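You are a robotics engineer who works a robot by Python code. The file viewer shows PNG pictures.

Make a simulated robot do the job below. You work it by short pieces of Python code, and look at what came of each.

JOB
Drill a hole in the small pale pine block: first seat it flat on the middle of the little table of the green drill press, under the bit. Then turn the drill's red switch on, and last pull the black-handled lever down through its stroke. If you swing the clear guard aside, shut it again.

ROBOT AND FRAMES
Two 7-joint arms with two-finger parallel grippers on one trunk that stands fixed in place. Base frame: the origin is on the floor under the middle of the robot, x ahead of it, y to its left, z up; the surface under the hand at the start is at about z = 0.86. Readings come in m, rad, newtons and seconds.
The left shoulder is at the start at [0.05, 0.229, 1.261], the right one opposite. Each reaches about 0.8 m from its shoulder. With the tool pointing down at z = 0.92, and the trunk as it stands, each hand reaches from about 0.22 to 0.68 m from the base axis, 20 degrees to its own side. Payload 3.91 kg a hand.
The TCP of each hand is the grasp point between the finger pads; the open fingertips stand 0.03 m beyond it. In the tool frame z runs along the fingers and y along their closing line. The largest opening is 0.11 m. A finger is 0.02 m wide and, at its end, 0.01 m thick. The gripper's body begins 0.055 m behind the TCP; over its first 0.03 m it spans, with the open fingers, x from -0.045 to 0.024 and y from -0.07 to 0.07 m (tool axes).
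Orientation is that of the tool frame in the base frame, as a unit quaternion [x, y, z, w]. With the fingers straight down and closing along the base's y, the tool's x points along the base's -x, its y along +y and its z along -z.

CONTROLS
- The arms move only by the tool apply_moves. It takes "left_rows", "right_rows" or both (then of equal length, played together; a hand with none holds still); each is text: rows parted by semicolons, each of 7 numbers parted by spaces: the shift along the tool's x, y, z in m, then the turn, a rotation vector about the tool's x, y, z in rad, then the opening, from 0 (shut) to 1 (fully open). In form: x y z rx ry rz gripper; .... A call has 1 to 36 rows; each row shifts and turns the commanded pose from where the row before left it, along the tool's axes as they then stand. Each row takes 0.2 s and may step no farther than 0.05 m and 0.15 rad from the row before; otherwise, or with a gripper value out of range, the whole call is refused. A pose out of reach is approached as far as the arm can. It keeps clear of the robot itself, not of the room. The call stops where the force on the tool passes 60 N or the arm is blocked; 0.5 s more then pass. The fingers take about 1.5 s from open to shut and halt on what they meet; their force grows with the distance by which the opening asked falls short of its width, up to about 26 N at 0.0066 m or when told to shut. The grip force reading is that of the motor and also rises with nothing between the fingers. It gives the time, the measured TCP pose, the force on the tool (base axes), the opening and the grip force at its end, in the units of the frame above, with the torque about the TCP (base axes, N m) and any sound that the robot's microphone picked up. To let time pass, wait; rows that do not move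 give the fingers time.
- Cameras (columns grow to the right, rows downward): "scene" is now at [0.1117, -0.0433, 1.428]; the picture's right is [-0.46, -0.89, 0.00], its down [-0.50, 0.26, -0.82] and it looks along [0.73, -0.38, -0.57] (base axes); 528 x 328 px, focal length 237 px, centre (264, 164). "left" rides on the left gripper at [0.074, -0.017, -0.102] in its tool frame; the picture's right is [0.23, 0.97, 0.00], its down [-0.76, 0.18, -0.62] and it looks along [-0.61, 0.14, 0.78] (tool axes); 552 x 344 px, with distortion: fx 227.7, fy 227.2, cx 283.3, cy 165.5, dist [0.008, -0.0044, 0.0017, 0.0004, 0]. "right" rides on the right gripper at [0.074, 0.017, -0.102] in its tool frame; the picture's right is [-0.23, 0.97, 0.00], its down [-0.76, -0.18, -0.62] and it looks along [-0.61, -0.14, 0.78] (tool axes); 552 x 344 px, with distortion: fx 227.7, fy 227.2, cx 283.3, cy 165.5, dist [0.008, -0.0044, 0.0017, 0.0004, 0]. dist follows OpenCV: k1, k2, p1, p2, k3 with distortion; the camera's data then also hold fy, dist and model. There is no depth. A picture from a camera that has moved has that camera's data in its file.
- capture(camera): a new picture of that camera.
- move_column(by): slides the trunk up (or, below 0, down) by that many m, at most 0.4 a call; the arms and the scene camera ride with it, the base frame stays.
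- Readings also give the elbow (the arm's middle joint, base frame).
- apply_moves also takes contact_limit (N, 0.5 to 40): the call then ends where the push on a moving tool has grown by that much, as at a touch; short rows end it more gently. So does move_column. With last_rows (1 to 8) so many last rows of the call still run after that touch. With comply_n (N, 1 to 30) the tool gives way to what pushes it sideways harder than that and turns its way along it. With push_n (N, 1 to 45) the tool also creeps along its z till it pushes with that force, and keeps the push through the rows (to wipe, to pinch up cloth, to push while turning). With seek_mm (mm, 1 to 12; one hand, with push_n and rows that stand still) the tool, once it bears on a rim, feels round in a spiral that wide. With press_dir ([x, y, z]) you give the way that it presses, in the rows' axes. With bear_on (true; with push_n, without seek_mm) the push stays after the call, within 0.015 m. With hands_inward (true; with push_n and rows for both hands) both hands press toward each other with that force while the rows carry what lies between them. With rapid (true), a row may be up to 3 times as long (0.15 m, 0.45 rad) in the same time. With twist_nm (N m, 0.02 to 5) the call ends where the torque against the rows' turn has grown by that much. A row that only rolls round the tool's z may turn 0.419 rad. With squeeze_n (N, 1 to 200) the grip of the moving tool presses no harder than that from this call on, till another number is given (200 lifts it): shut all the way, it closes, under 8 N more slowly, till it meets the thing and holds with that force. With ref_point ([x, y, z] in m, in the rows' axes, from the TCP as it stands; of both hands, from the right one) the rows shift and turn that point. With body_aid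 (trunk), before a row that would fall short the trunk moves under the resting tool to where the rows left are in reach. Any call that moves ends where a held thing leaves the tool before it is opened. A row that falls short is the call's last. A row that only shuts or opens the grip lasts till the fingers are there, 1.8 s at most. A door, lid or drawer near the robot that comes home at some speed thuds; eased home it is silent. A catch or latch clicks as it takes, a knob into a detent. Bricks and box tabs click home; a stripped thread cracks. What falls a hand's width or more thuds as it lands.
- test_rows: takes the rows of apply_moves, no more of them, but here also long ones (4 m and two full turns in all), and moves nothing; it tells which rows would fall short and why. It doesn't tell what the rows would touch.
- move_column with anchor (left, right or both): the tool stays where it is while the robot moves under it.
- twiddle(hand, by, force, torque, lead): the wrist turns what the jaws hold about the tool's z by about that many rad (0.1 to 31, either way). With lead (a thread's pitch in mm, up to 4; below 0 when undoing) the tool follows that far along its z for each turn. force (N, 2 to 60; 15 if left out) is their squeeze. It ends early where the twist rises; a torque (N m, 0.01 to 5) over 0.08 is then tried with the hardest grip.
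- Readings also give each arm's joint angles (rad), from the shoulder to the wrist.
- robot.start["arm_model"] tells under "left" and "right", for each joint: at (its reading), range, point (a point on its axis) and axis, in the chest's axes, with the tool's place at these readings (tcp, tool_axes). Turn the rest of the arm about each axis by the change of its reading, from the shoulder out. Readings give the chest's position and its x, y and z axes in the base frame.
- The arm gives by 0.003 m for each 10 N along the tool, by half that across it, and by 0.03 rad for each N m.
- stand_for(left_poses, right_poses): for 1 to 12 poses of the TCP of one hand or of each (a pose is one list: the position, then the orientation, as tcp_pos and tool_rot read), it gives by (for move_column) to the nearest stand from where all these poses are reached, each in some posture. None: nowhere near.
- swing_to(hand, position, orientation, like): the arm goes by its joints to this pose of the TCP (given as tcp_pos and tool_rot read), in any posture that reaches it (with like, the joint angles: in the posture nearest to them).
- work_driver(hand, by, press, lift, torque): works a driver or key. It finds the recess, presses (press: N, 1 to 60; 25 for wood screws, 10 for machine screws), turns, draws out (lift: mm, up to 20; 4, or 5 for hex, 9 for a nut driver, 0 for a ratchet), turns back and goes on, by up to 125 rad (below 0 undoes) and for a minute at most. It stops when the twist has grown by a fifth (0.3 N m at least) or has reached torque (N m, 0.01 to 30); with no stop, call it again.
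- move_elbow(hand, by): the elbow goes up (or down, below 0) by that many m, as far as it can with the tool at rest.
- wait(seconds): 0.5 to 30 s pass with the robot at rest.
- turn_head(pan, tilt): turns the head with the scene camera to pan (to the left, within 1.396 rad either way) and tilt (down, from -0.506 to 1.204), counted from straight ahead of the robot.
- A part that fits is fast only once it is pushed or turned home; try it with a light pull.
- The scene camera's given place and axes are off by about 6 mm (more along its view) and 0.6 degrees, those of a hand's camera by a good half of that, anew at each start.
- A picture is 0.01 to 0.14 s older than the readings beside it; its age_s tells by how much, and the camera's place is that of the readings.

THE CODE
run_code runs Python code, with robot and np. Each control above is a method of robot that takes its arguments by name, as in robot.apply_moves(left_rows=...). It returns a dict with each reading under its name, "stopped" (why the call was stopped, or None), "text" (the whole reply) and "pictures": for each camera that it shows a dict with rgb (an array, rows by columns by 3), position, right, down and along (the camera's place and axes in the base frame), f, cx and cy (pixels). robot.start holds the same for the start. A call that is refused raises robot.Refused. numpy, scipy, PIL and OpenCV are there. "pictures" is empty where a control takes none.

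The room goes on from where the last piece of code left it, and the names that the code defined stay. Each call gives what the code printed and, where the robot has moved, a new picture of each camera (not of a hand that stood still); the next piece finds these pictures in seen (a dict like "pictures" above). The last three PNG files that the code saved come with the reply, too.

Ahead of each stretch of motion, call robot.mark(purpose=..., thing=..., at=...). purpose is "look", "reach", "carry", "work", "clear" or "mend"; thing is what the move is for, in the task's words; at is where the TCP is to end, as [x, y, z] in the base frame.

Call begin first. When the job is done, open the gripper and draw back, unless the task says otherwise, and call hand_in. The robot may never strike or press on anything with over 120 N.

Request:
begin()

```text
The code runs in /workdir/runs/start0.
time_s: 0.0
left_tcp_pos: [0.2882, -0.0141, 1.4759]
left_tool_rot: [0.0, 1.0, -0.001, 0.001]
left_ft_force: [0.3, 0.6, 0.9]
left_ft_torque: [-0.01, 0.0, -0.01]
left_gripper_width: 0.1099
left_grip_force: 0.1
left_joint angles: [2.583, 0.096, -1.524, 1.173, -0.62, 2.011, -1.81]
left_elbow: [0.2166, 0.2378, 1.5266]
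right_tcp_pos: [0.3091, -0.4592, 1.4767]
right_tool_rot: [0.0, 1.0, 0.0, 0.0]
right_ft_force: [0.3, 0.1, 0.2]
right_ft_torque: [0.0, 0.0, -0.01]
right_gripper_width: 0.1099
right_grip_force: 0.0
right_joint angles: [2.59, -0.119, 1.595, 1.152, 0.621, 2.011, 1.895]
right_elbow: [0.2133, -0.2131, 1.5218]
trunk travel left (down, up): [-0.481, 0.022]
chest position: [-0.0001, 0.0001, 1.26]
chest axes: [[1.0, 0.0, 0.0], [0.0, 1.0, 0.0], [0.0, 0.0, 1.0]]
head pan, tilt: [-0.483, 0.606]
at 0 s; pictures: scene, right, left
```

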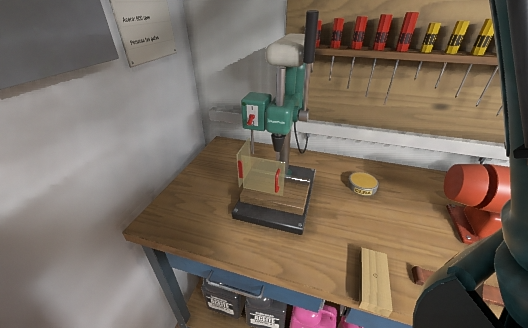

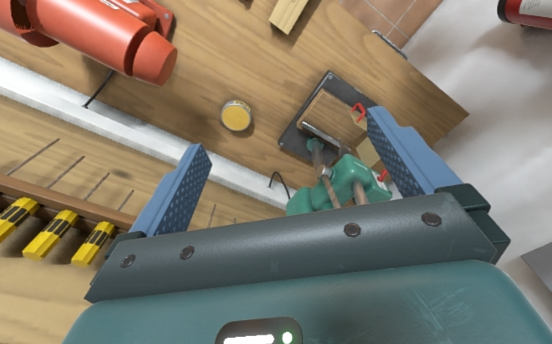

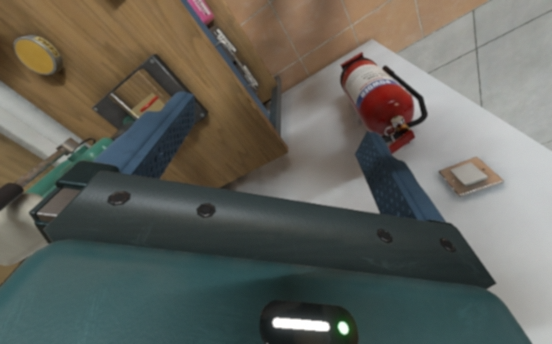

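```python
import cv2, json
from PIL import Image
S=robot.start
print(S.keys())
for k,p in S['pictures'].items():
    print(k,{a:(b if a!='rgb' else b.shape) for a,b in p.items()})
print(S['arm_model'])
def crop(p,x0,y0,x1,y1,s,name):
    im=Image.fromarray(np.asarray(p['rgb']).astype(np.uint8)).crop((x0,y0,x1,y1))
    im=im.resize((int((x1-x0)*s),int((y1-y0)*s)),Image.BICUBIC); im.save(name)
crop(S['pictures']['scene'],200,0,400,240,5,'a.png')
crop(S['pictures']['scene'],300,200,460,328,6,'b.png')
crop(S['pictures']['right'],200,0,440,230,5,'c.png')
```

```text
dict_keys(['stopped', 'text', 'time_s', 'left_tcp_pos', 'left_tool_rot', 'left_ft_force', 'left_ft_torque', 'left_gripper_width', 'left_grip_force', 'left_joint angles', 'left_elbow', 'right_tcp_pos', 'right_tool_rot', 'right_ft_force', 'right_ft_torque', 'right_gripper_width', 'right_grip_force', 'right_joint angles', 'right_elbow', 'trunk travel left (down, up)', 'chest position', 'chest axes', 'head pan, tilt', 'pictures', 'arm_model'])
scene {'position': array([ 0.1117, -0.0433,  1.428 ]), 'right': array([-0.4647, -0.8855,  0.    ]), 'down': array([-0.5035,  0.2642, -0.8226]), 'along': array([ 0.7284, -0.3822, -0.5686]), 'f': 237.4, 'cx': 264.0, 'cy': 164.0, 'age_s': 0.043, 'rgb': (328, 528, 3)}
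right {'position': array([ 0.2334, -0.4416,  1.5776]), 'right': array([ 2.276e-01,  9.737e-01, -5.000e-04]), 'down': array([ 0.7614, -0.1777,  0.6235]), 'along': array([ 0.607 , -0.1423, -0.7819]), 'f': 227.7, 'cx': 283.3, 'cy': 165.5, 'fy': 227.2, 'dist': array([ 0.008 , -0.0044,  0.0017,  0.0004,  0.    ]), 'model': 'radial', 'age_s': 0.041, 'rgb': (344, 552, 3)}
left {'position': array([ 0.212 , -0.032 ,  1.5775]), 'right': array([-2.255e-01,  9.743e-01, -6.000e-04]), 'down': array([0.762 , 0.1767, 0.623 ]), 'along': array([ 0.6071,  0.1399, -0.7822]), 'f': 227.7, 'cx': 283.3, 'cy': 165.5, 'fy': 227.2, 'dist': array([ 0.008 , -0.0044,  0.0017,  0.0004,  0.    ]), 'model': 'radial', 'age_s': 0.045, 'rgb': (344, 552, 3)}
{'left': {'at': [2.58256, 0.09669, -1.5235, 1.17304, -0.61977, 2.00992, -1.81008], 'range': [[-1.15192, 2.96706], [-0.40143, 2.56563], [-2.56563, 2.56563], [0.03491, 2.51327], [-2.86234, 2.86234], [-2.00713, 2.00713], [-3.00197, 3.00197]], 'point': [[0.05, 0.1646, 0.0], [0.05, 0.229, 0.0], [0.0991, 0.238, 0.0785], [0.2139, 0.239, 0.2637], [0.2441, 0.1641, 0.3193], [0.2879, -0.0152, 0.406], [0.2879, -0.0153, 0.351]], 'axis': [[0.0, -1.0, 0.0], [-0.8478, 0.0, 0.5304], [-0.5279, -0.0965, -0.8438], [0.8492, -0.047, -0.5259], [-0.2147, 0.8792, -0.4253], [0.9715, 0.2371, -0.0004], [0.0003, 0.0002, 1.0]], 'slides': [False, False, False, False, False, False, False], 'tcp': [0.2879, -0.0153, 0.216], 'tool_axes': [[-1.0, -0.0002, 0.0003], [-0.0002, 1.0, -0.0002], [-0.0003, -0.0002, -1.0]]}, 'right': {'at': [2.5892, -0.11956, 1.59541, 1.15104, 0.62151, 2.00992, 1.89525], 'range': [[-1.15192, 2.96706], [-0.40143, 2.56563], [-2.56563, 2.56563], [0.03491, 2.51327], [-2.86234, 2.86234], [-2.00713, 2.00713], [-3.00197, 3.00197]], 'point': [[0.05, -0.1646, 0.0], [0.05,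 -0.229, 0.0], [0.0984, -0.2179, 0.0786], [0.2132, -0.2119, 0.2638], [0.2497, -0.284, 0.3193], [0.3085, -0.459, 0.4061], [0.3085, -0.459, 0.3511]], 'axis': [[0.0, -1.0, 0.0], [0.8513, 0.0, -0.5247], [0.5209, 0.1192, 0.8452], [0.8495, 0.0244, -0.527], [0.2885, -0.8579, 0.4253], [0.9478, 0.3188, 0.0], [0.0001, -0.0001, -1.0]], 'slides': [False, False, False, False, False, False, False], 'tcp': [0.3086, -0.459, 0.2161], 'tool_axes': [[-1.0, 0.0, -0.0001], [0.0, 1.0, -0.0001], [0.0001, -0.0001, -1.0]]}}
at 0 s; pictures: a.png, b.png, c.png
```

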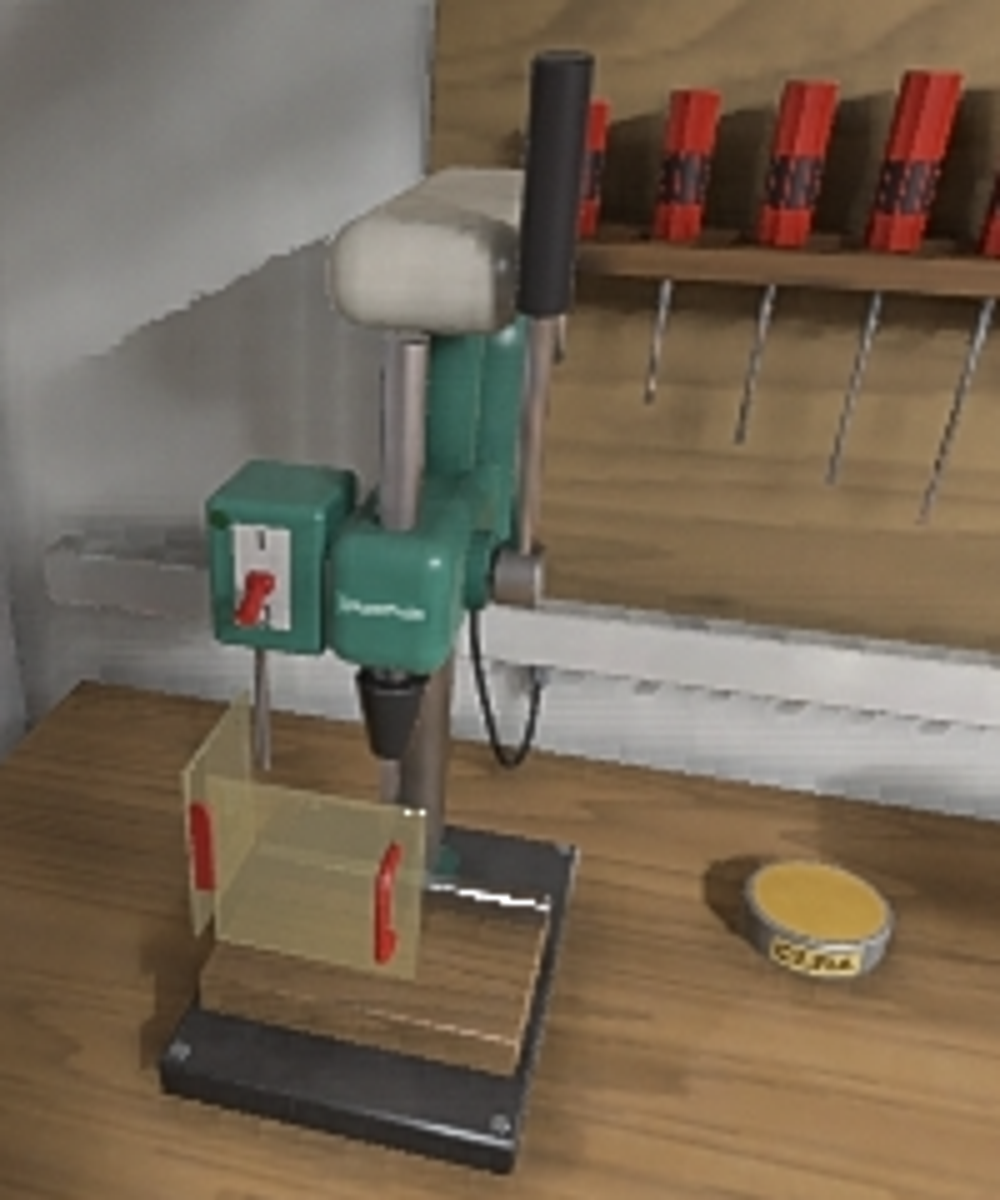

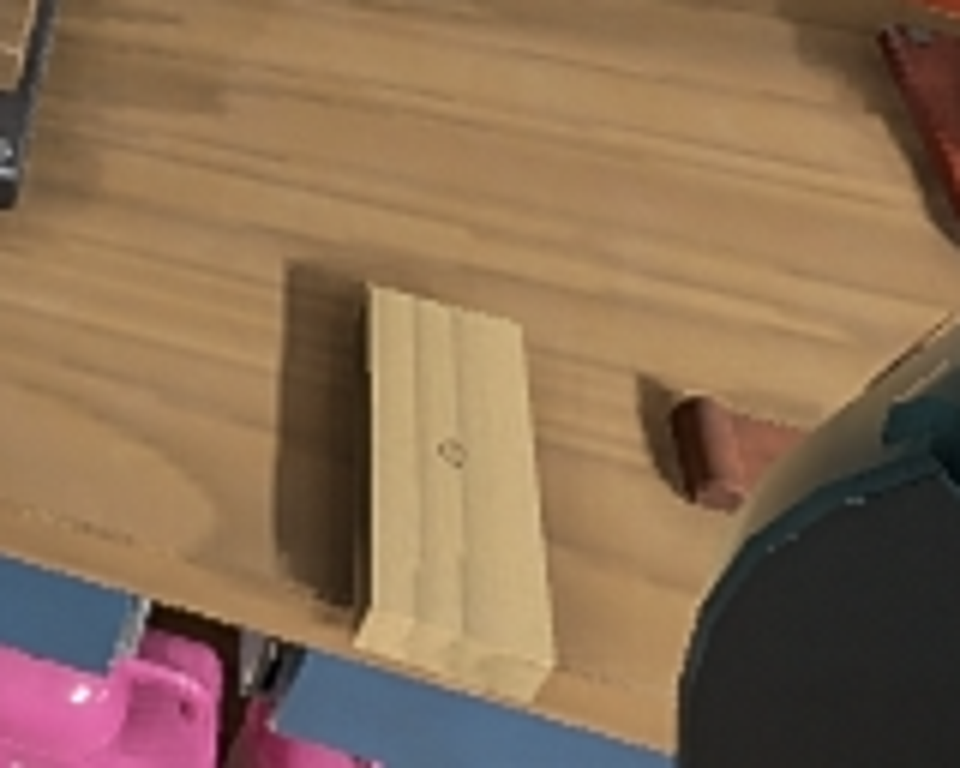

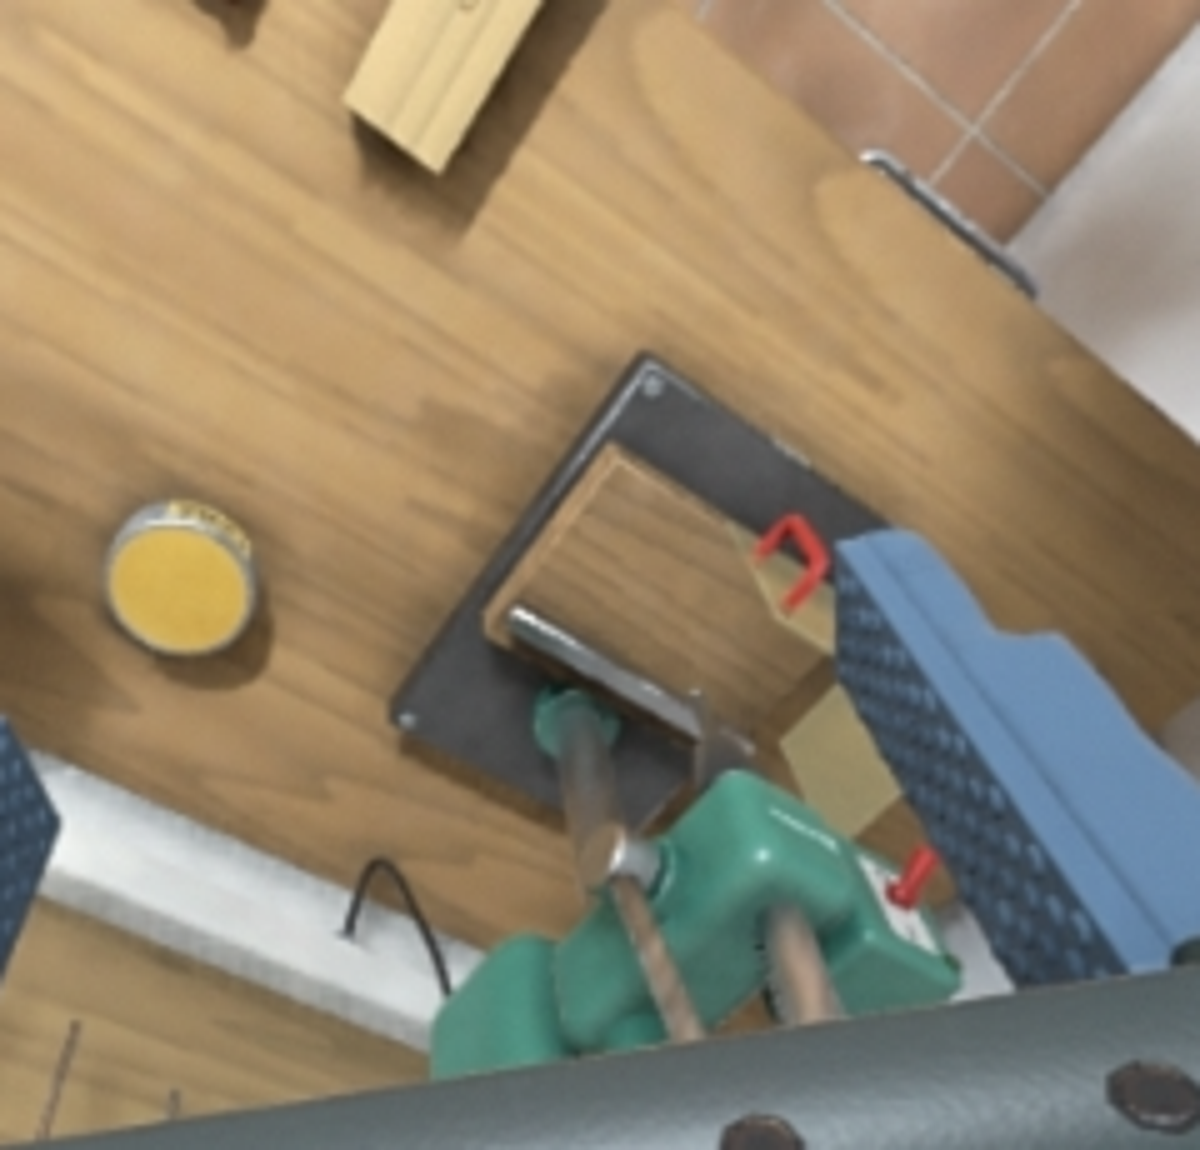

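```python
from scipy.spatial.transform import Rotation as Rot
from PIL import ImageDraw
np.set_printoptions(precision=4,suppress=True,linewidth=160)
def ray(p,u,v):
    if 'dist' in p and p['dist'] is not None:
        K=np.array([[p['f'],0,p['cx']],[0,p['fy'],p['cy']],[0,0,1.]])
        x,y=cv2.undistortPoints(np.array([[[u,v]]],float),K,np.array(p['dist'],float))[0,0]
    else: x,y=(u-p['cx'])/p['f'],(v-p['cy'])/p['f']
    d=np.array(p['along'])+x*np.array(p['right'])+y*np.array(p['down'])
    return np.array(p['position']),d/np.linalg.norm(d)
def proj(p,P):
    P=np.atleast_2d(np.array(P,float))-np.array(p['position'])
    c=np.stack([P@p['right'],P@p['down'],P@p['along']],1)
    if 'dist' in p and p['dist'] is not None:
        K=np.array([[p['f'],0,p['cx']],[0,p['fy'],p['cy']],[0,0,1.]])
        return cv2.projectPoints(c,np.zeros(3),np.zeros(3),K,np.array(p['dist'],float))[0][:,0]
    return np.stack([p['cx']+p['f']*c[:,0]/c[:,2],p['cy']+p['f']*c[:,1]/c[:,2]],1)
def onz(p,u,v,z):
    o,d=ray(p,u,v); return o+d*(z-o[2])/d[2]
def tri(*obs):
    A=np.zeros((3,3));b=np.zeros(3);rs=[]
    for p,u,v in obs:
        o,d=ray(p,u,v);M=np.eye(3)-np.outer(d,d);A+=M;b+=M@o;rs.append((o,M))
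    X=np.linalg.solve(A,b)
    return X,np.array([np.linalg.norm(M@(X-o)) for o,M in rs])
def cap(c,n=6):
    ps=[robot.capture(camera=c)['pictures'][c] for i in range(n)]
    p=dict(ps[-1]);p['rgb']=np.mean([np.asarray(q['rgb'],float) for q in ps],0).round().astype(np.uint8);return p
def view(p,x0,y0,x1,y1,s,name,grid=10,pts=None,lines=None,gamma=1.0):
    a=np.asarray(p['rgb']).astype(float)
    a=(255*(a/255)**gamma).astype(np.uint8)
    im=Image.fromarray(a).crop((x0,y0,x1,y1)).resize((int((x1-x0)*s),int((y1-y0)*s)),Image.BICUBIC)
    d=ImageDraw.Draw(im)
    f=lambda u,v:((u+.5-x0)*s,(v+.5-y0)*s)
    if grid:
        for u in range(-(-x0//grid)*grid,x1,grid):
            X=f(u,0)[0];d.line([X,0,X,8],fill=(0,255,255));d.text((X+2,8),str(u),fill=(0,255,255))
            for v in range(-(-y0//grid)*grid,y1,grid):
                Y=f(u,v)[1];d.rectangle([X-.5,Y-.5,X+.5,Y+.5],fill=(0,255,255))
        for v in range(-(-y0//grid)*grid,y1,grid):
            Y=f(0,v)[1];d.line([0,Y,8,Y],fill=(0,255,255));d.text((10,Y-4),str(v),fill=(0,255,255))
    if pts is not None:
        for q in proj(p,pts):
            X,Y=f(*q);d.ellipse([X-3,Y-3,X+3,Y+3],outline=(255,0,255))
    if lines is not None:
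        for L in lines:
            d.line([f(*q) for q in proj(p,L)],fill=(255,0,255))
    im.save(name)
s0=cap('scene');r0=cap('right');l0=cap('left')
view(s0,220,120,330,245,9,'a.png')
view(r0,260,55,400,215,7,'b.png')
view(l0,0,20,230,250,5,'c.png',grid=20)
```

```text
at 0 s; pictures: a.png, b.png, c.png
```

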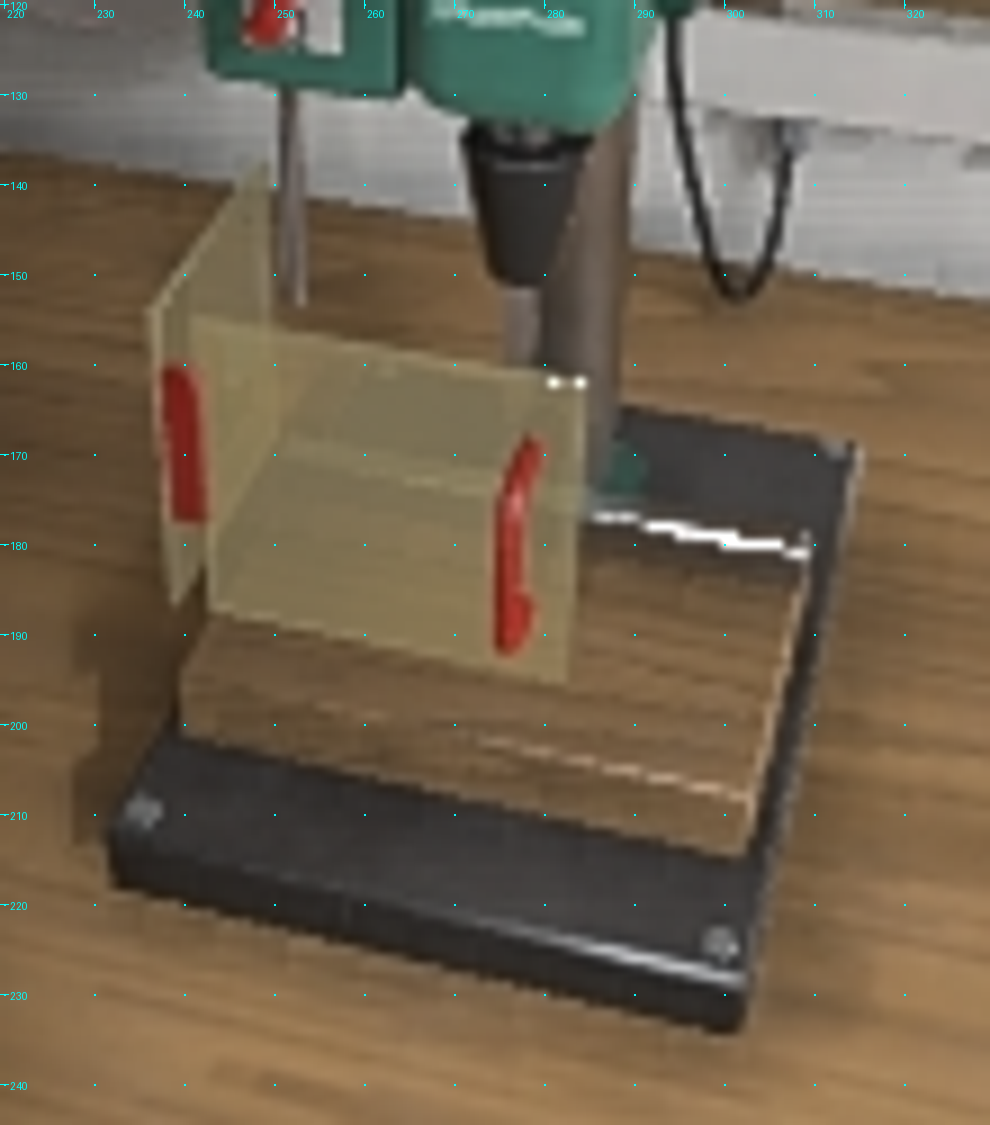

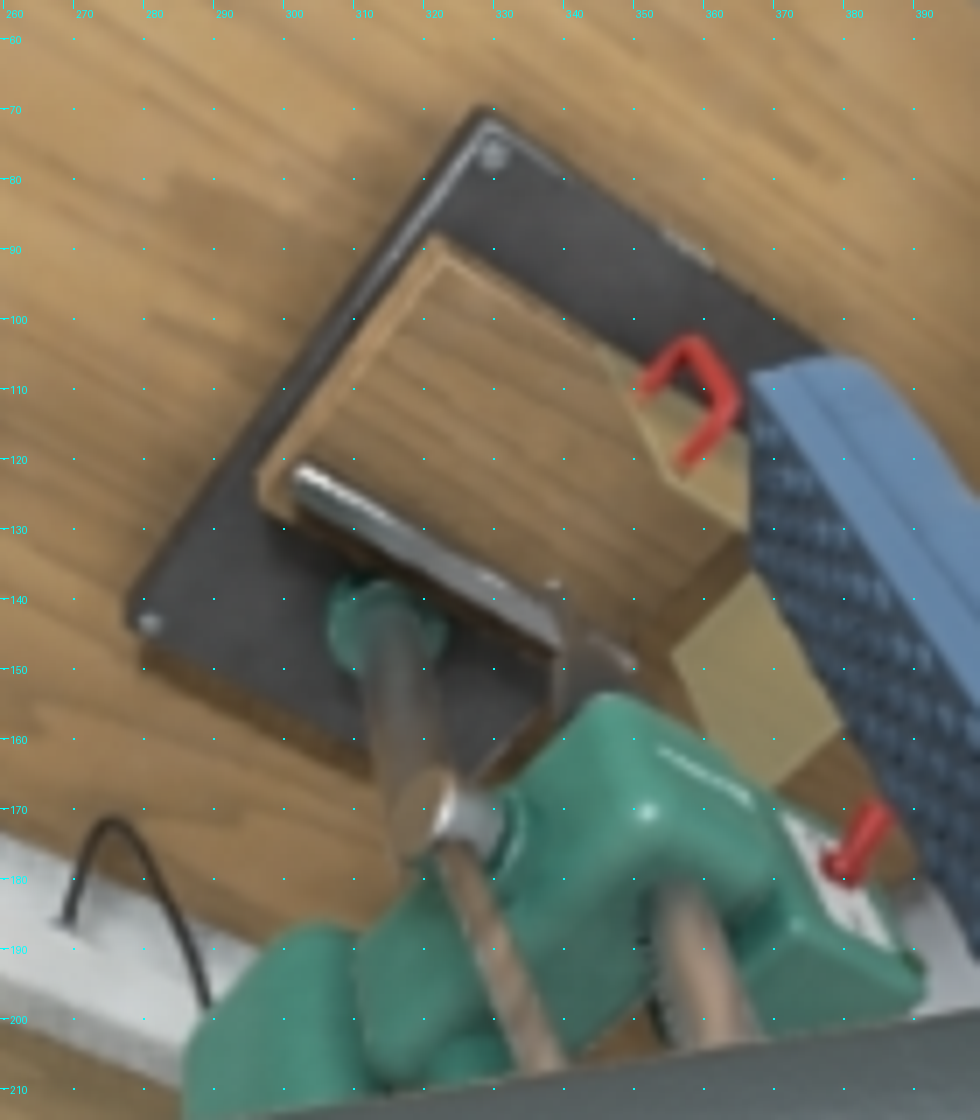

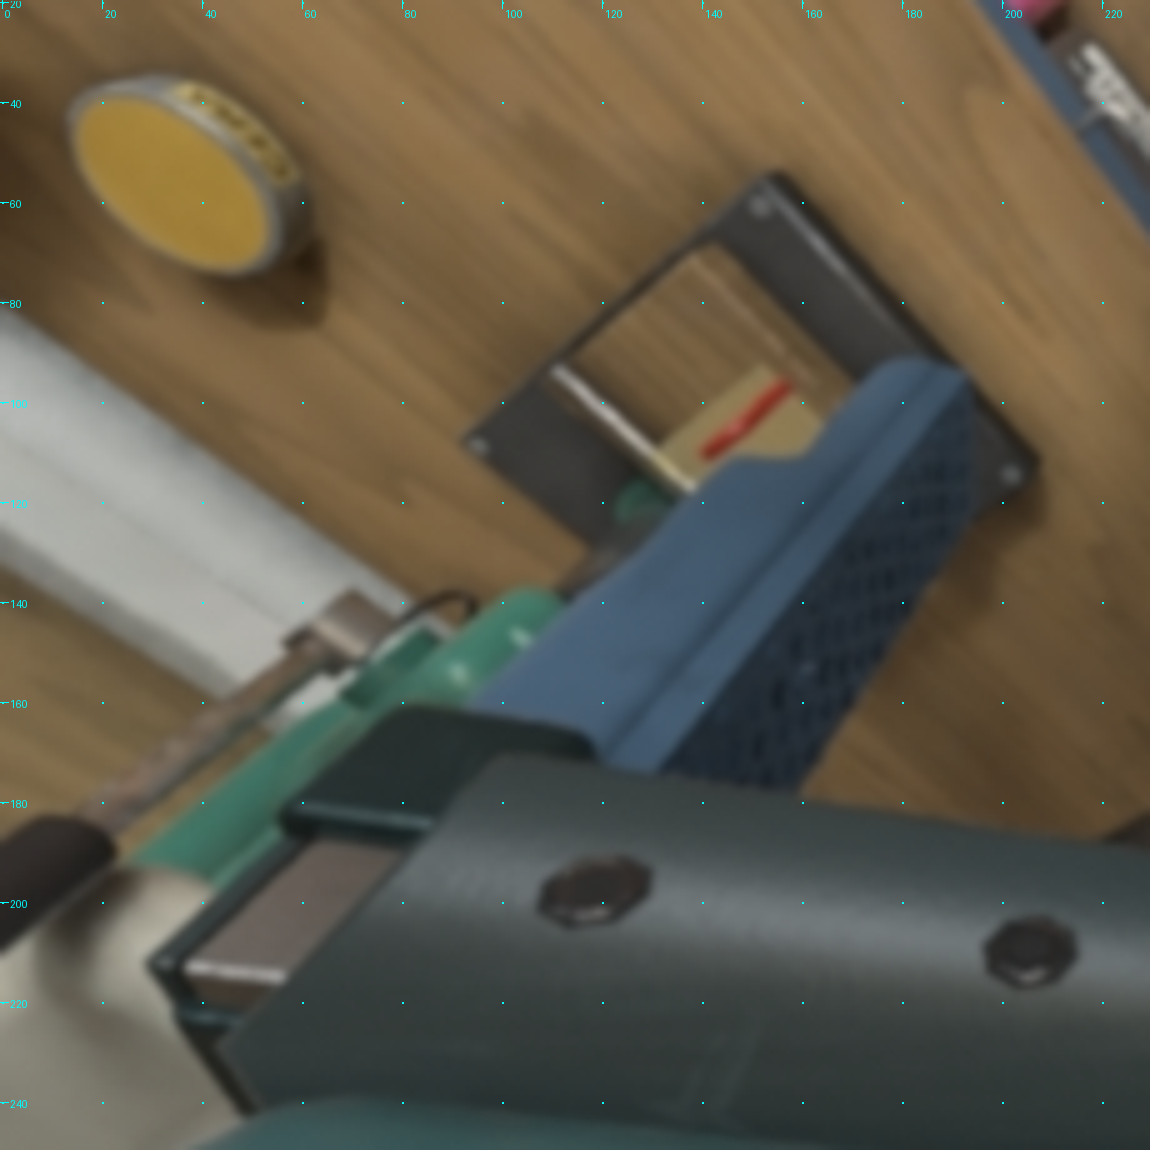

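```python
def T(n,*o):
    X,e=tri(*o);print(n,X,e*1000);return X
sFR=T('screwFR',(s0,299.4,224.3),(r0,329.8,76.5),(l0,151.6,60.6))
sBR=T('screwBR',(s0,312.3,169.5),(r0,280.8,143.4),(l0,95.2,108.5))
sFL=T('screwFL',(s0,235.5,209.6),(l0,201.7,114.2))
tFR=T('tableFR',(s0,302.8,208.4),(r0,322.7,91.2),(l0,138.5,70.5))
fR=T('fenceR',(s0,309,181),(r0,302,121.5),(l0,110.3,93))
gTR=T('guardTR',(s0,284.4,162),(r0,354.5,123))
gBR=T('guardBR',(s0,282.3,195.3),(r0,344.5,103.8),(l0,152,92.5))
T('handle top',(s0,278.6,168.5),(r0,357,121),(l0,140.5,110.8))
T('handle bot',(s0,277.5,187),(r0,351,111))
T('handle outer top',(s0,276,175),(r0,364.5,112))
T('handle outer bot',(s0,275.7,191),(r0,358,103.5),(l0,157,96))
T('switch tip',(s0,249,122.5),(r0,385,170.5))
T('switch base',(s0,251.5,116.3),(r0,379.5,178.5))
T('hub',(s0,304,115),(r0,324,171),(l0,68,144))
T('tin',(s0,363.3,179.5),(r0,235.8,117.2),(l0,34,55.5))
view(s0,235,0,335,140,8,'a.png')
view(s0,340,235,440,328,10,'b.png')
view(r0,230,0,330,60,10,'c.png')
```

```text
screwFR [ 0.4684 -0.3545  0.8931] [9.0062 3.5349 9.4838]
screwBR [ 0.6595 -0.5465  0.8986] [11.0755  4.4533 10.6538]
screwFL [ 0.5599 -0.1951  0.9548] [4.9458 4.9458]
tableFR [ 0.4957 -0.3822  0.9191] [ 8.7741  4.2509 10.48  ]
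fenceR [ 0.569  -0.4576  0.9419] [10.0156  3.7665  9.545 ]
guardTR [ 0.5363 -0.3303  1.0781] [5.053 5.053]
guardBR [ 0.5288 -0.3302  0.9655] [9.6301 3.8663 9.4237]
handle top [ 0.5373 -0.3187  1.058 ] [9.3892 3.9434 9.2375]
handle bot [ 0.5486 -0.3194  0.989 ] [4.3654 4.3654]
handle outer top [ 0.5255 -0.2996  1.0537] [5.1198 5.1198]
handle outer bot [ 0.5184 -0.3014  1.0012] [9.8144 4.1504 9.8923]
switch tip [ 0.6376 -0.2795  1.1575] [6.5839 6.5839]
switch base [ 0.6532 -0.2945  1.1658] [6.708 6.708]
hub [ 0.5874 -0.4231  1.1682] [9.5276 4.0355 9.2393]
tin [ 0.5239 -0.6643  0.9038] [ 9.4907  4.1407 10.7121]
at 0 s; pictures: a.png, b.png, c.png
```

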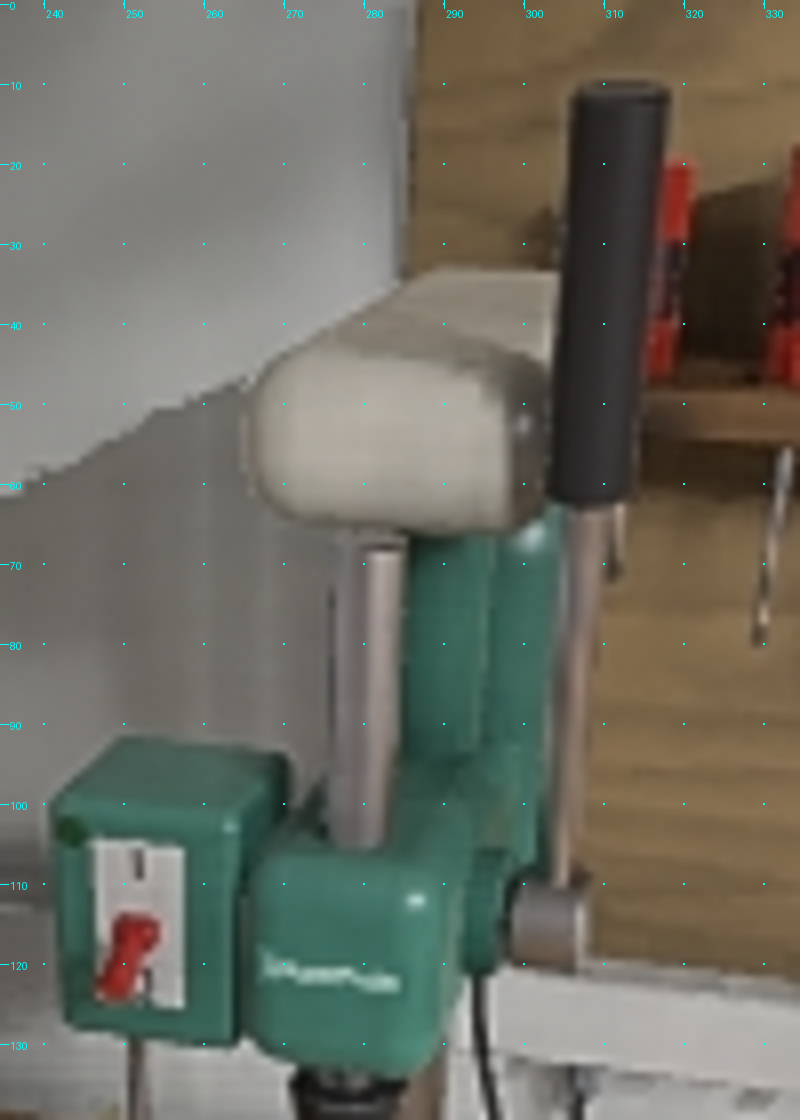

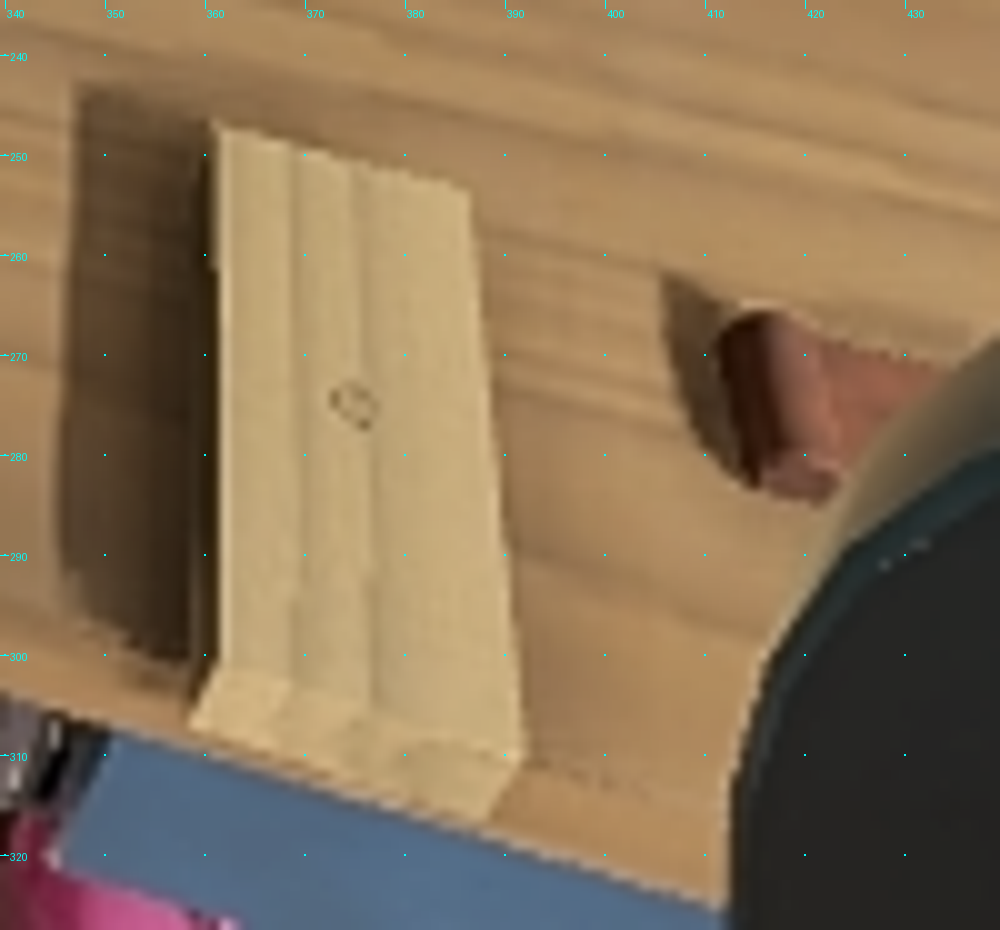

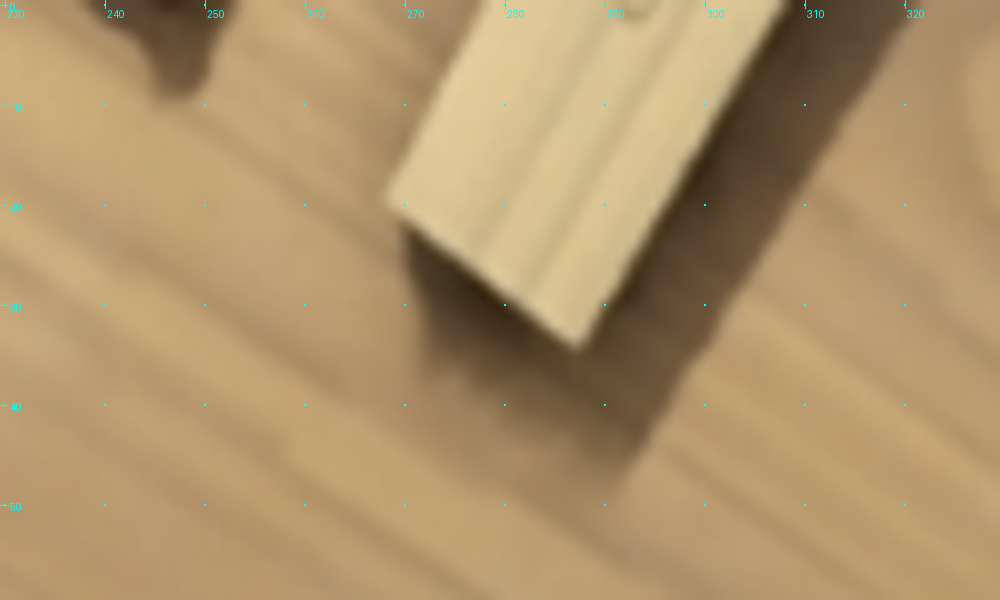

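```python
from scipy.optimize import least_squares
PIC={'s0':('scene',s0),'r0':('right',r0),'l0':('left',l0)}
OBS={
'sFR':{'s0':(299.4,224.3),'r0':(329.8,76.5),'l0':(151.6,60.6)},
'sBR':{'s0':(312.3,169.5),'r0':(280.8,143.4),'l0':(95.2,108.5)},
'sFL':{'s0':(235.5,209.6),'l0':(201.7,114.2)},
'tFR':{'s0':(302.8,208.4),'r0':(322.7,91.2),'l0':(138.5,70.5)},
'fR':{'s0':(309,181),'r0':(302,121.5),'l0':(110.3,93)},
'gTR':{'s0':(284.4,162),'r0':(354.5,123)},
'gBR':{'s0':(282.3,195.3),'r0':(344.5,103.8),'l0':(152,92.5)},
'hT':{'s0':(278.6,168.5),'r0':(357,121),'l0':(140.5,110.8)},
'hOB':{'s0':(275.7,191),'r0':(358,103.5),'l0':(157,96)},
'swT':{'s0':(249,122.5),'r0':(385,170.5)},
'swB':{'s0':(251.5,116.3),'r0':(379.5,178.5)},
'hub':{'s0':(304,115),'r0':(324,171),'l0':(68,144)},
'tin':{'s0':(363.3,179.5),'r0':(235.8,117.2),'l0':(34,55.5)},
'bFarL':{'s0':(361,246.6),'r0':(287.5,34.6)},
'bFarR':{'s0':(386.3,253.5),'r0':(268,19.7)},
'bMark':{'s0':(375,275),'r0':(293.2,-0.3)},
'gripBot':{'s0':(308.3,61.5),'l0':(17,188)},
}
CAMS=['scene','right','left']
def fix(p,e):
    R=np.stack([p['right'],p['down'],p['along']],1)
    U,_,Vt=np.linalg.svd(R);R=U@Vt
    q=dict(p);q['position']=np.array(p['position'])+R@e[:3]
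    R2=R@Rot.from_rotvec(e[3:]).as_matrix()
    q['right'],q['down'],q['along']=R2[:,0],R2[:,1],R2[:,2];return q
ERR={c:np.zeros(6) for c in CAMS}
def F(n): return fix(PIC[n][1],ERR[PIC[n][0]])
SIG={'hub':2,'gripBot':2,'swT':1,'swB':1,'hT':1,'hOB':1,'fR':1}
def BA(extra=None,verbose=True):
    global ERR,PT
    names=[n for n in OBS if len(OBS[n])>1]
    X0=[tri(*[(F(k),*uv) for k,uv in OBS[n].items()])[0] for n in names]
    x0=np.concatenate([np.concatenate([ERR[c] for c in CAMS]),np.ravel(X0)])
    def res(x,detail=False):
        E={c:x[6*i:6*i+6] for i,c in enumerate(CAMS)}
        P={n:x[18+3*i:21+3*i] for i,n in enumerate(names)}
        r=[];D={n:{} for n in names}
        for k,(c,p) in PIC.items():
            ns=[n for n in names if k in OBS[n]]
            if not ns: continue
            d=proj(fix(p,E[c]),[P[n] for n in ns])-np.array([OBS[n][k] for n in ns])
            for n,dd in zip(ns,d): r+=list(dd/SIG.get(n,0.5)); D[n][k]=np.round(dd,1).tolist()
        for c in CAMS:
            k=1 if c=='scene' else .6
            r+=list(E[c][:3]/(np.array([.004,.004,.007])*k))+list(E[c][3:]/(np.radians(.45)*k))
        if extra: r+=list(extra(P))
        return (P,E,D) if detail else np.array(r)
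    s=least_squares(res,x0,x_scale=0.01,loss='soft_l1',f_scale=2.5)
    PT,ERR,D=res(s.x,True)
    if verbose:
        for c in CAMS: print(c,ERR[c][:3]*1000,np.degrees(ERR[c][3:]))
        for n in names: print(n,PT[n],D[n])
def ex(P):
    return [(P['sFR'][2]-P['sBR'][2])/.001,(P['sFR'][2]-P['sFL'][2])/.001,(P['sBR']-P['sFR'])@(P['sFL']-P['sFR'])/.0003,(P['bFarL'][2]-P['bFarR'][2])/.001,(P['bFarL'][2]-P['bMark'][2])/.001]
BA(ex)
```

```text
scene [ 2.5406  3.5655 10.0435] [-0.4118  0.5668 -0.0515]
right [ 0.3213 -0.7722 -5.2216] [ 0.1848  0.1066 -0.0237]
left [-0.2003  1.973   1.2098] [-0.3809  0.0696 -0.1601]
sFR [ 0.4664 -0.354   0.8925] {'s0': [0.2, 0.1], 'r0': [0.1, 0.2], 'l0': [0.1, -0.2]}
sBR [ 0.6611 -0.5489  0.8924] {'s0': [-0.0, -0.0], 'r0': [0.1, 0.1], 'l0': [-0.0, -0.0]}
sFL [ 0.6044 -0.2158  0.8924] {'s0': [0.1, -0.0], 'l0': [-0.0, 0.2]}
tFR [ 0.4943 -0.382   0.9174] {'s0': [-0.1, 0.1], 'r0': [-0.0, -0.2], 'l0': [-0.2, 0.2]}
fR [ 0.5688 -0.4585  0.938 ] {'s0': [0.2, -0.1], 'r0': [0.0, 0.2], 'l0': [0.2, -0.2]}
gTR [ 0.5278 -0.3298  1.0778] {'s0': [0.0, 0.0], 'r0': [0.0, 0.0]}
gBR [ 0.5272 -0.33    0.9642] {'s0': [0.1, 0.1], 'r0': [0.1, 0.2], 'l0': [-0.0, -0.1]}
hT [ 0.5361 -0.3186  1.0559] {'s0': [0.0, -0.0], 'r0': [-0.0, -0.1], 'l0': [0.0, 0.1]}
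hOB [ 0.5167 -0.3012  1.0001] {'s0': [0.2, 0.2], 'r0': [0.1, -0.0], 'l0': [-0.1, 0.2]}
swT [ 0.6282 -0.2802  1.156 ] {'s0': [-0.1, -0.1], 'r0': [-0.1, -0.1]}
swB [ 0.6442 -0.2952  1.1638] {'s0': [-0.1, -0.1], 'r0': [-0.1, -0.1]}
hub [ 0.5888 -0.4244  1.1635] {'s0': [0.1, -0.2], 'r0': [-0.2, -0.5], 'l0': [0.1, 0.4]}
tin [ 0.5254 -0.6686  0.8961] {'s0': [0.2, 0.0], 'r0': [0.0, 0.0], 'l0': [0.0, 0.1]}
bFarL [ 0.3317 -0.4524  0.892 ] {'s0': [-0.1, 0.1], 'r0': [-0.1, 0.0]}
bFarR [ 0.2874 -0.4938  0.892 ] {'s0': [-0.1, -0.1], 'r0': [-0.1, -0.1]}
bMark [ 0.2611 -0.4227  0.892 ] {'s0': [-0.1, -0.2], 'r0': [-0.1, -0.2]}
gripBot [ 0.5864 -0.4148  1.2976] {'s0': [-1.0, 0.3], 'l0': [-0.5, -0.2]}
at 0 s; pictures: none, as the robot has not moved
```

```python
U=np.array([1,-1,0])/2**.5;V=np.array([1,1,0])/2**.5;Z=np.array([0,0,1.])
M=np.stack([U,V,Z],1)
uv=lambda P:np.array(P)@M
W=lambda u,v,z:M@np.array([u,v,z])
for n in PT: print(n,uv(PT[n]))
s=F('s0');r=F('r0');l=F('l0')
def onplane(p,a,b,n,c):
    o,d=ray(p,a,b);return o+d*(c-o@n)/(d@n)
print('block')
for q in [(361,246.6),(386.3,253.5),(392.2,309.8),(361.5,301),(375,275)]: print(uv(onz(s,*q,.892)))
nl=onz(s,361.5,301,.892);nr=onz(s,392.2,309.8,.892)
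for z in [.87,.865,.86,.855]: print(z,proj(s,[[*nl[:2],z],[*nr[:2],z]]).ravel())
print('table FL top',uv(onz(s,239.5,195,.9174)),'table BR bottom r',uv(onz(r,296,123.5,.892)), 'top',uv(onz(r,297,127,.9174)))
print('fence L',uv(onz(r,350,149,.938)),uv(onz(s,250,168.5,.938)))
print('fence foot',uv(onz(s,308,185,.9174)),uv(onz(s,290,181.5,.9174)))
print('bench edge',uv(onz(s,123,233,.86)),uv(onz(s,400,312,.86)),uv(onz(r,470,114,.86)),uv(onz(r,340,3,.86)))
vc=(uv(PT['sFR'])[1]+uv(PT['sFL'])[1])/2;print(vc)
for n,q in [('chuck bot',(277,150)),('quill',(279.5,104)),('bit',(277.3,160)),('bit2',(277,168))]: print(n,uv(onplane(s,*q,V,vc)))
for n,q in [('quill',(357,185)),('bit tip',(338.5,138)),('col',(314.7,144.5))]: print(n,uv(onplane(r,*q,V,vc)))
print('guard',uv(onz(s,240.5,154.3,1.0778)),uv(onz(s,242.5,187,.9642)),'side',uv(onz(s,236,154,1.0778)),uv(onz(s,249,137,1.0778)),uv(onz(s,239,187,.9642)),uv(onz(r,355.5,148,.9642)),uv(onz(r,380,158,1.0778)))
view(s,262,140,312,195,18,'a.png',grid=5,gamma=.7)
view(r,315,120,365,170,18,'b.png',grid=5,gamma=.7)
view(s,0,0,528,328,2.5,'c.png',grid=0,gamma=.7)
```

```text
sFR [0.5801 0.0794 0.8925]
sBR [0.8555 0.0793 0.8924]
sFL [0.58   0.2748 0.8924]
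tFR [0.6197 0.0794 0.9174]
fR [0.7265 0.078  0.938 ]
gTR [0.6064 0.14   1.0778]
gBR [0.6062 0.1395 0.9642]
hT [0.6044 0.1538 1.0559]
hOB [0.5783 0.1524 1.0001]
swT [0.6424 0.2461 1.156 ]
swB [0.6642 0.2468 1.1638]
hub [0.7164 0.1162 1.1635]
tin [ 0.8443 -0.1013  0.8961]
bFarL [ 0.5544 -0.0854  0.892 ]
bFarR [ 0.5523 -0.1459  0.892 ]
bMark [ 0.4835 -0.1142  0.892 ]
gripBot [0.7079 0.1213 1.2976]
block
[ 0.5547 -0.0856  0.892 ]
[ 0.5522 -0.1462  0.892 ]
[ 0.4132 -0.1428  0.892 ]
[ 0.4129 -0.0825  0.892 ]
[ 0.4831 -0.1145  0.892 ]
0.87 [359.0552 305.913  388.9176 314.6277]
0.865 [358.5161 306.9964 388.1945 315.6913]
0.86 [357.9829 308.0678 387.4795 316.7429]
0.855 [357.4556 309.1275 386.7725 317.7827]
table FL top [0.6188 0.2763 0.9174] table BR bottom r [0.7608 0.0808 0.892 ] top [0.7591 0.0822 0.9174]
fence L [0.7249 0.2756 0.938 ] [0.7334 0.282  0.938 ]
fence foot [0.7302 0.0801 0.9174] [0.7303 0.1401 0.9174]
bench edge [0.4265 0.5635 0.86  ] [ 0.4313 -0.1701  0.86  ] [0.4298 0.5752 0.86  ] [ 0.4263 -0.006   0.86  ]
0.17711792030545026
chuck bot [0.6776 0.1771 1.0649]
quill [0.6827 0.1771 1.1985]
bit [0.6874 0.1771 1.0242]
bit2 [0.6884 0.1771 0.9941]
quill [0.6846 0.1771 1.2081]
bit tip [0.6879 0.1771 1.0029]
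col [0.7877 0.1771 0.9082]
guard [0.6069 0.2596 1.0778] [0.6066 0.2593 0.9642] side [0.6047 0.2715 1.0778] [0.7035 0.2705 1.0778] [0.6036 0.2691 0.9642] [0.7023 0.2708 0.9642] [0.6493 0.2735 1.0778]
at 0 s; pictures: a.png, b.png, c.png
```

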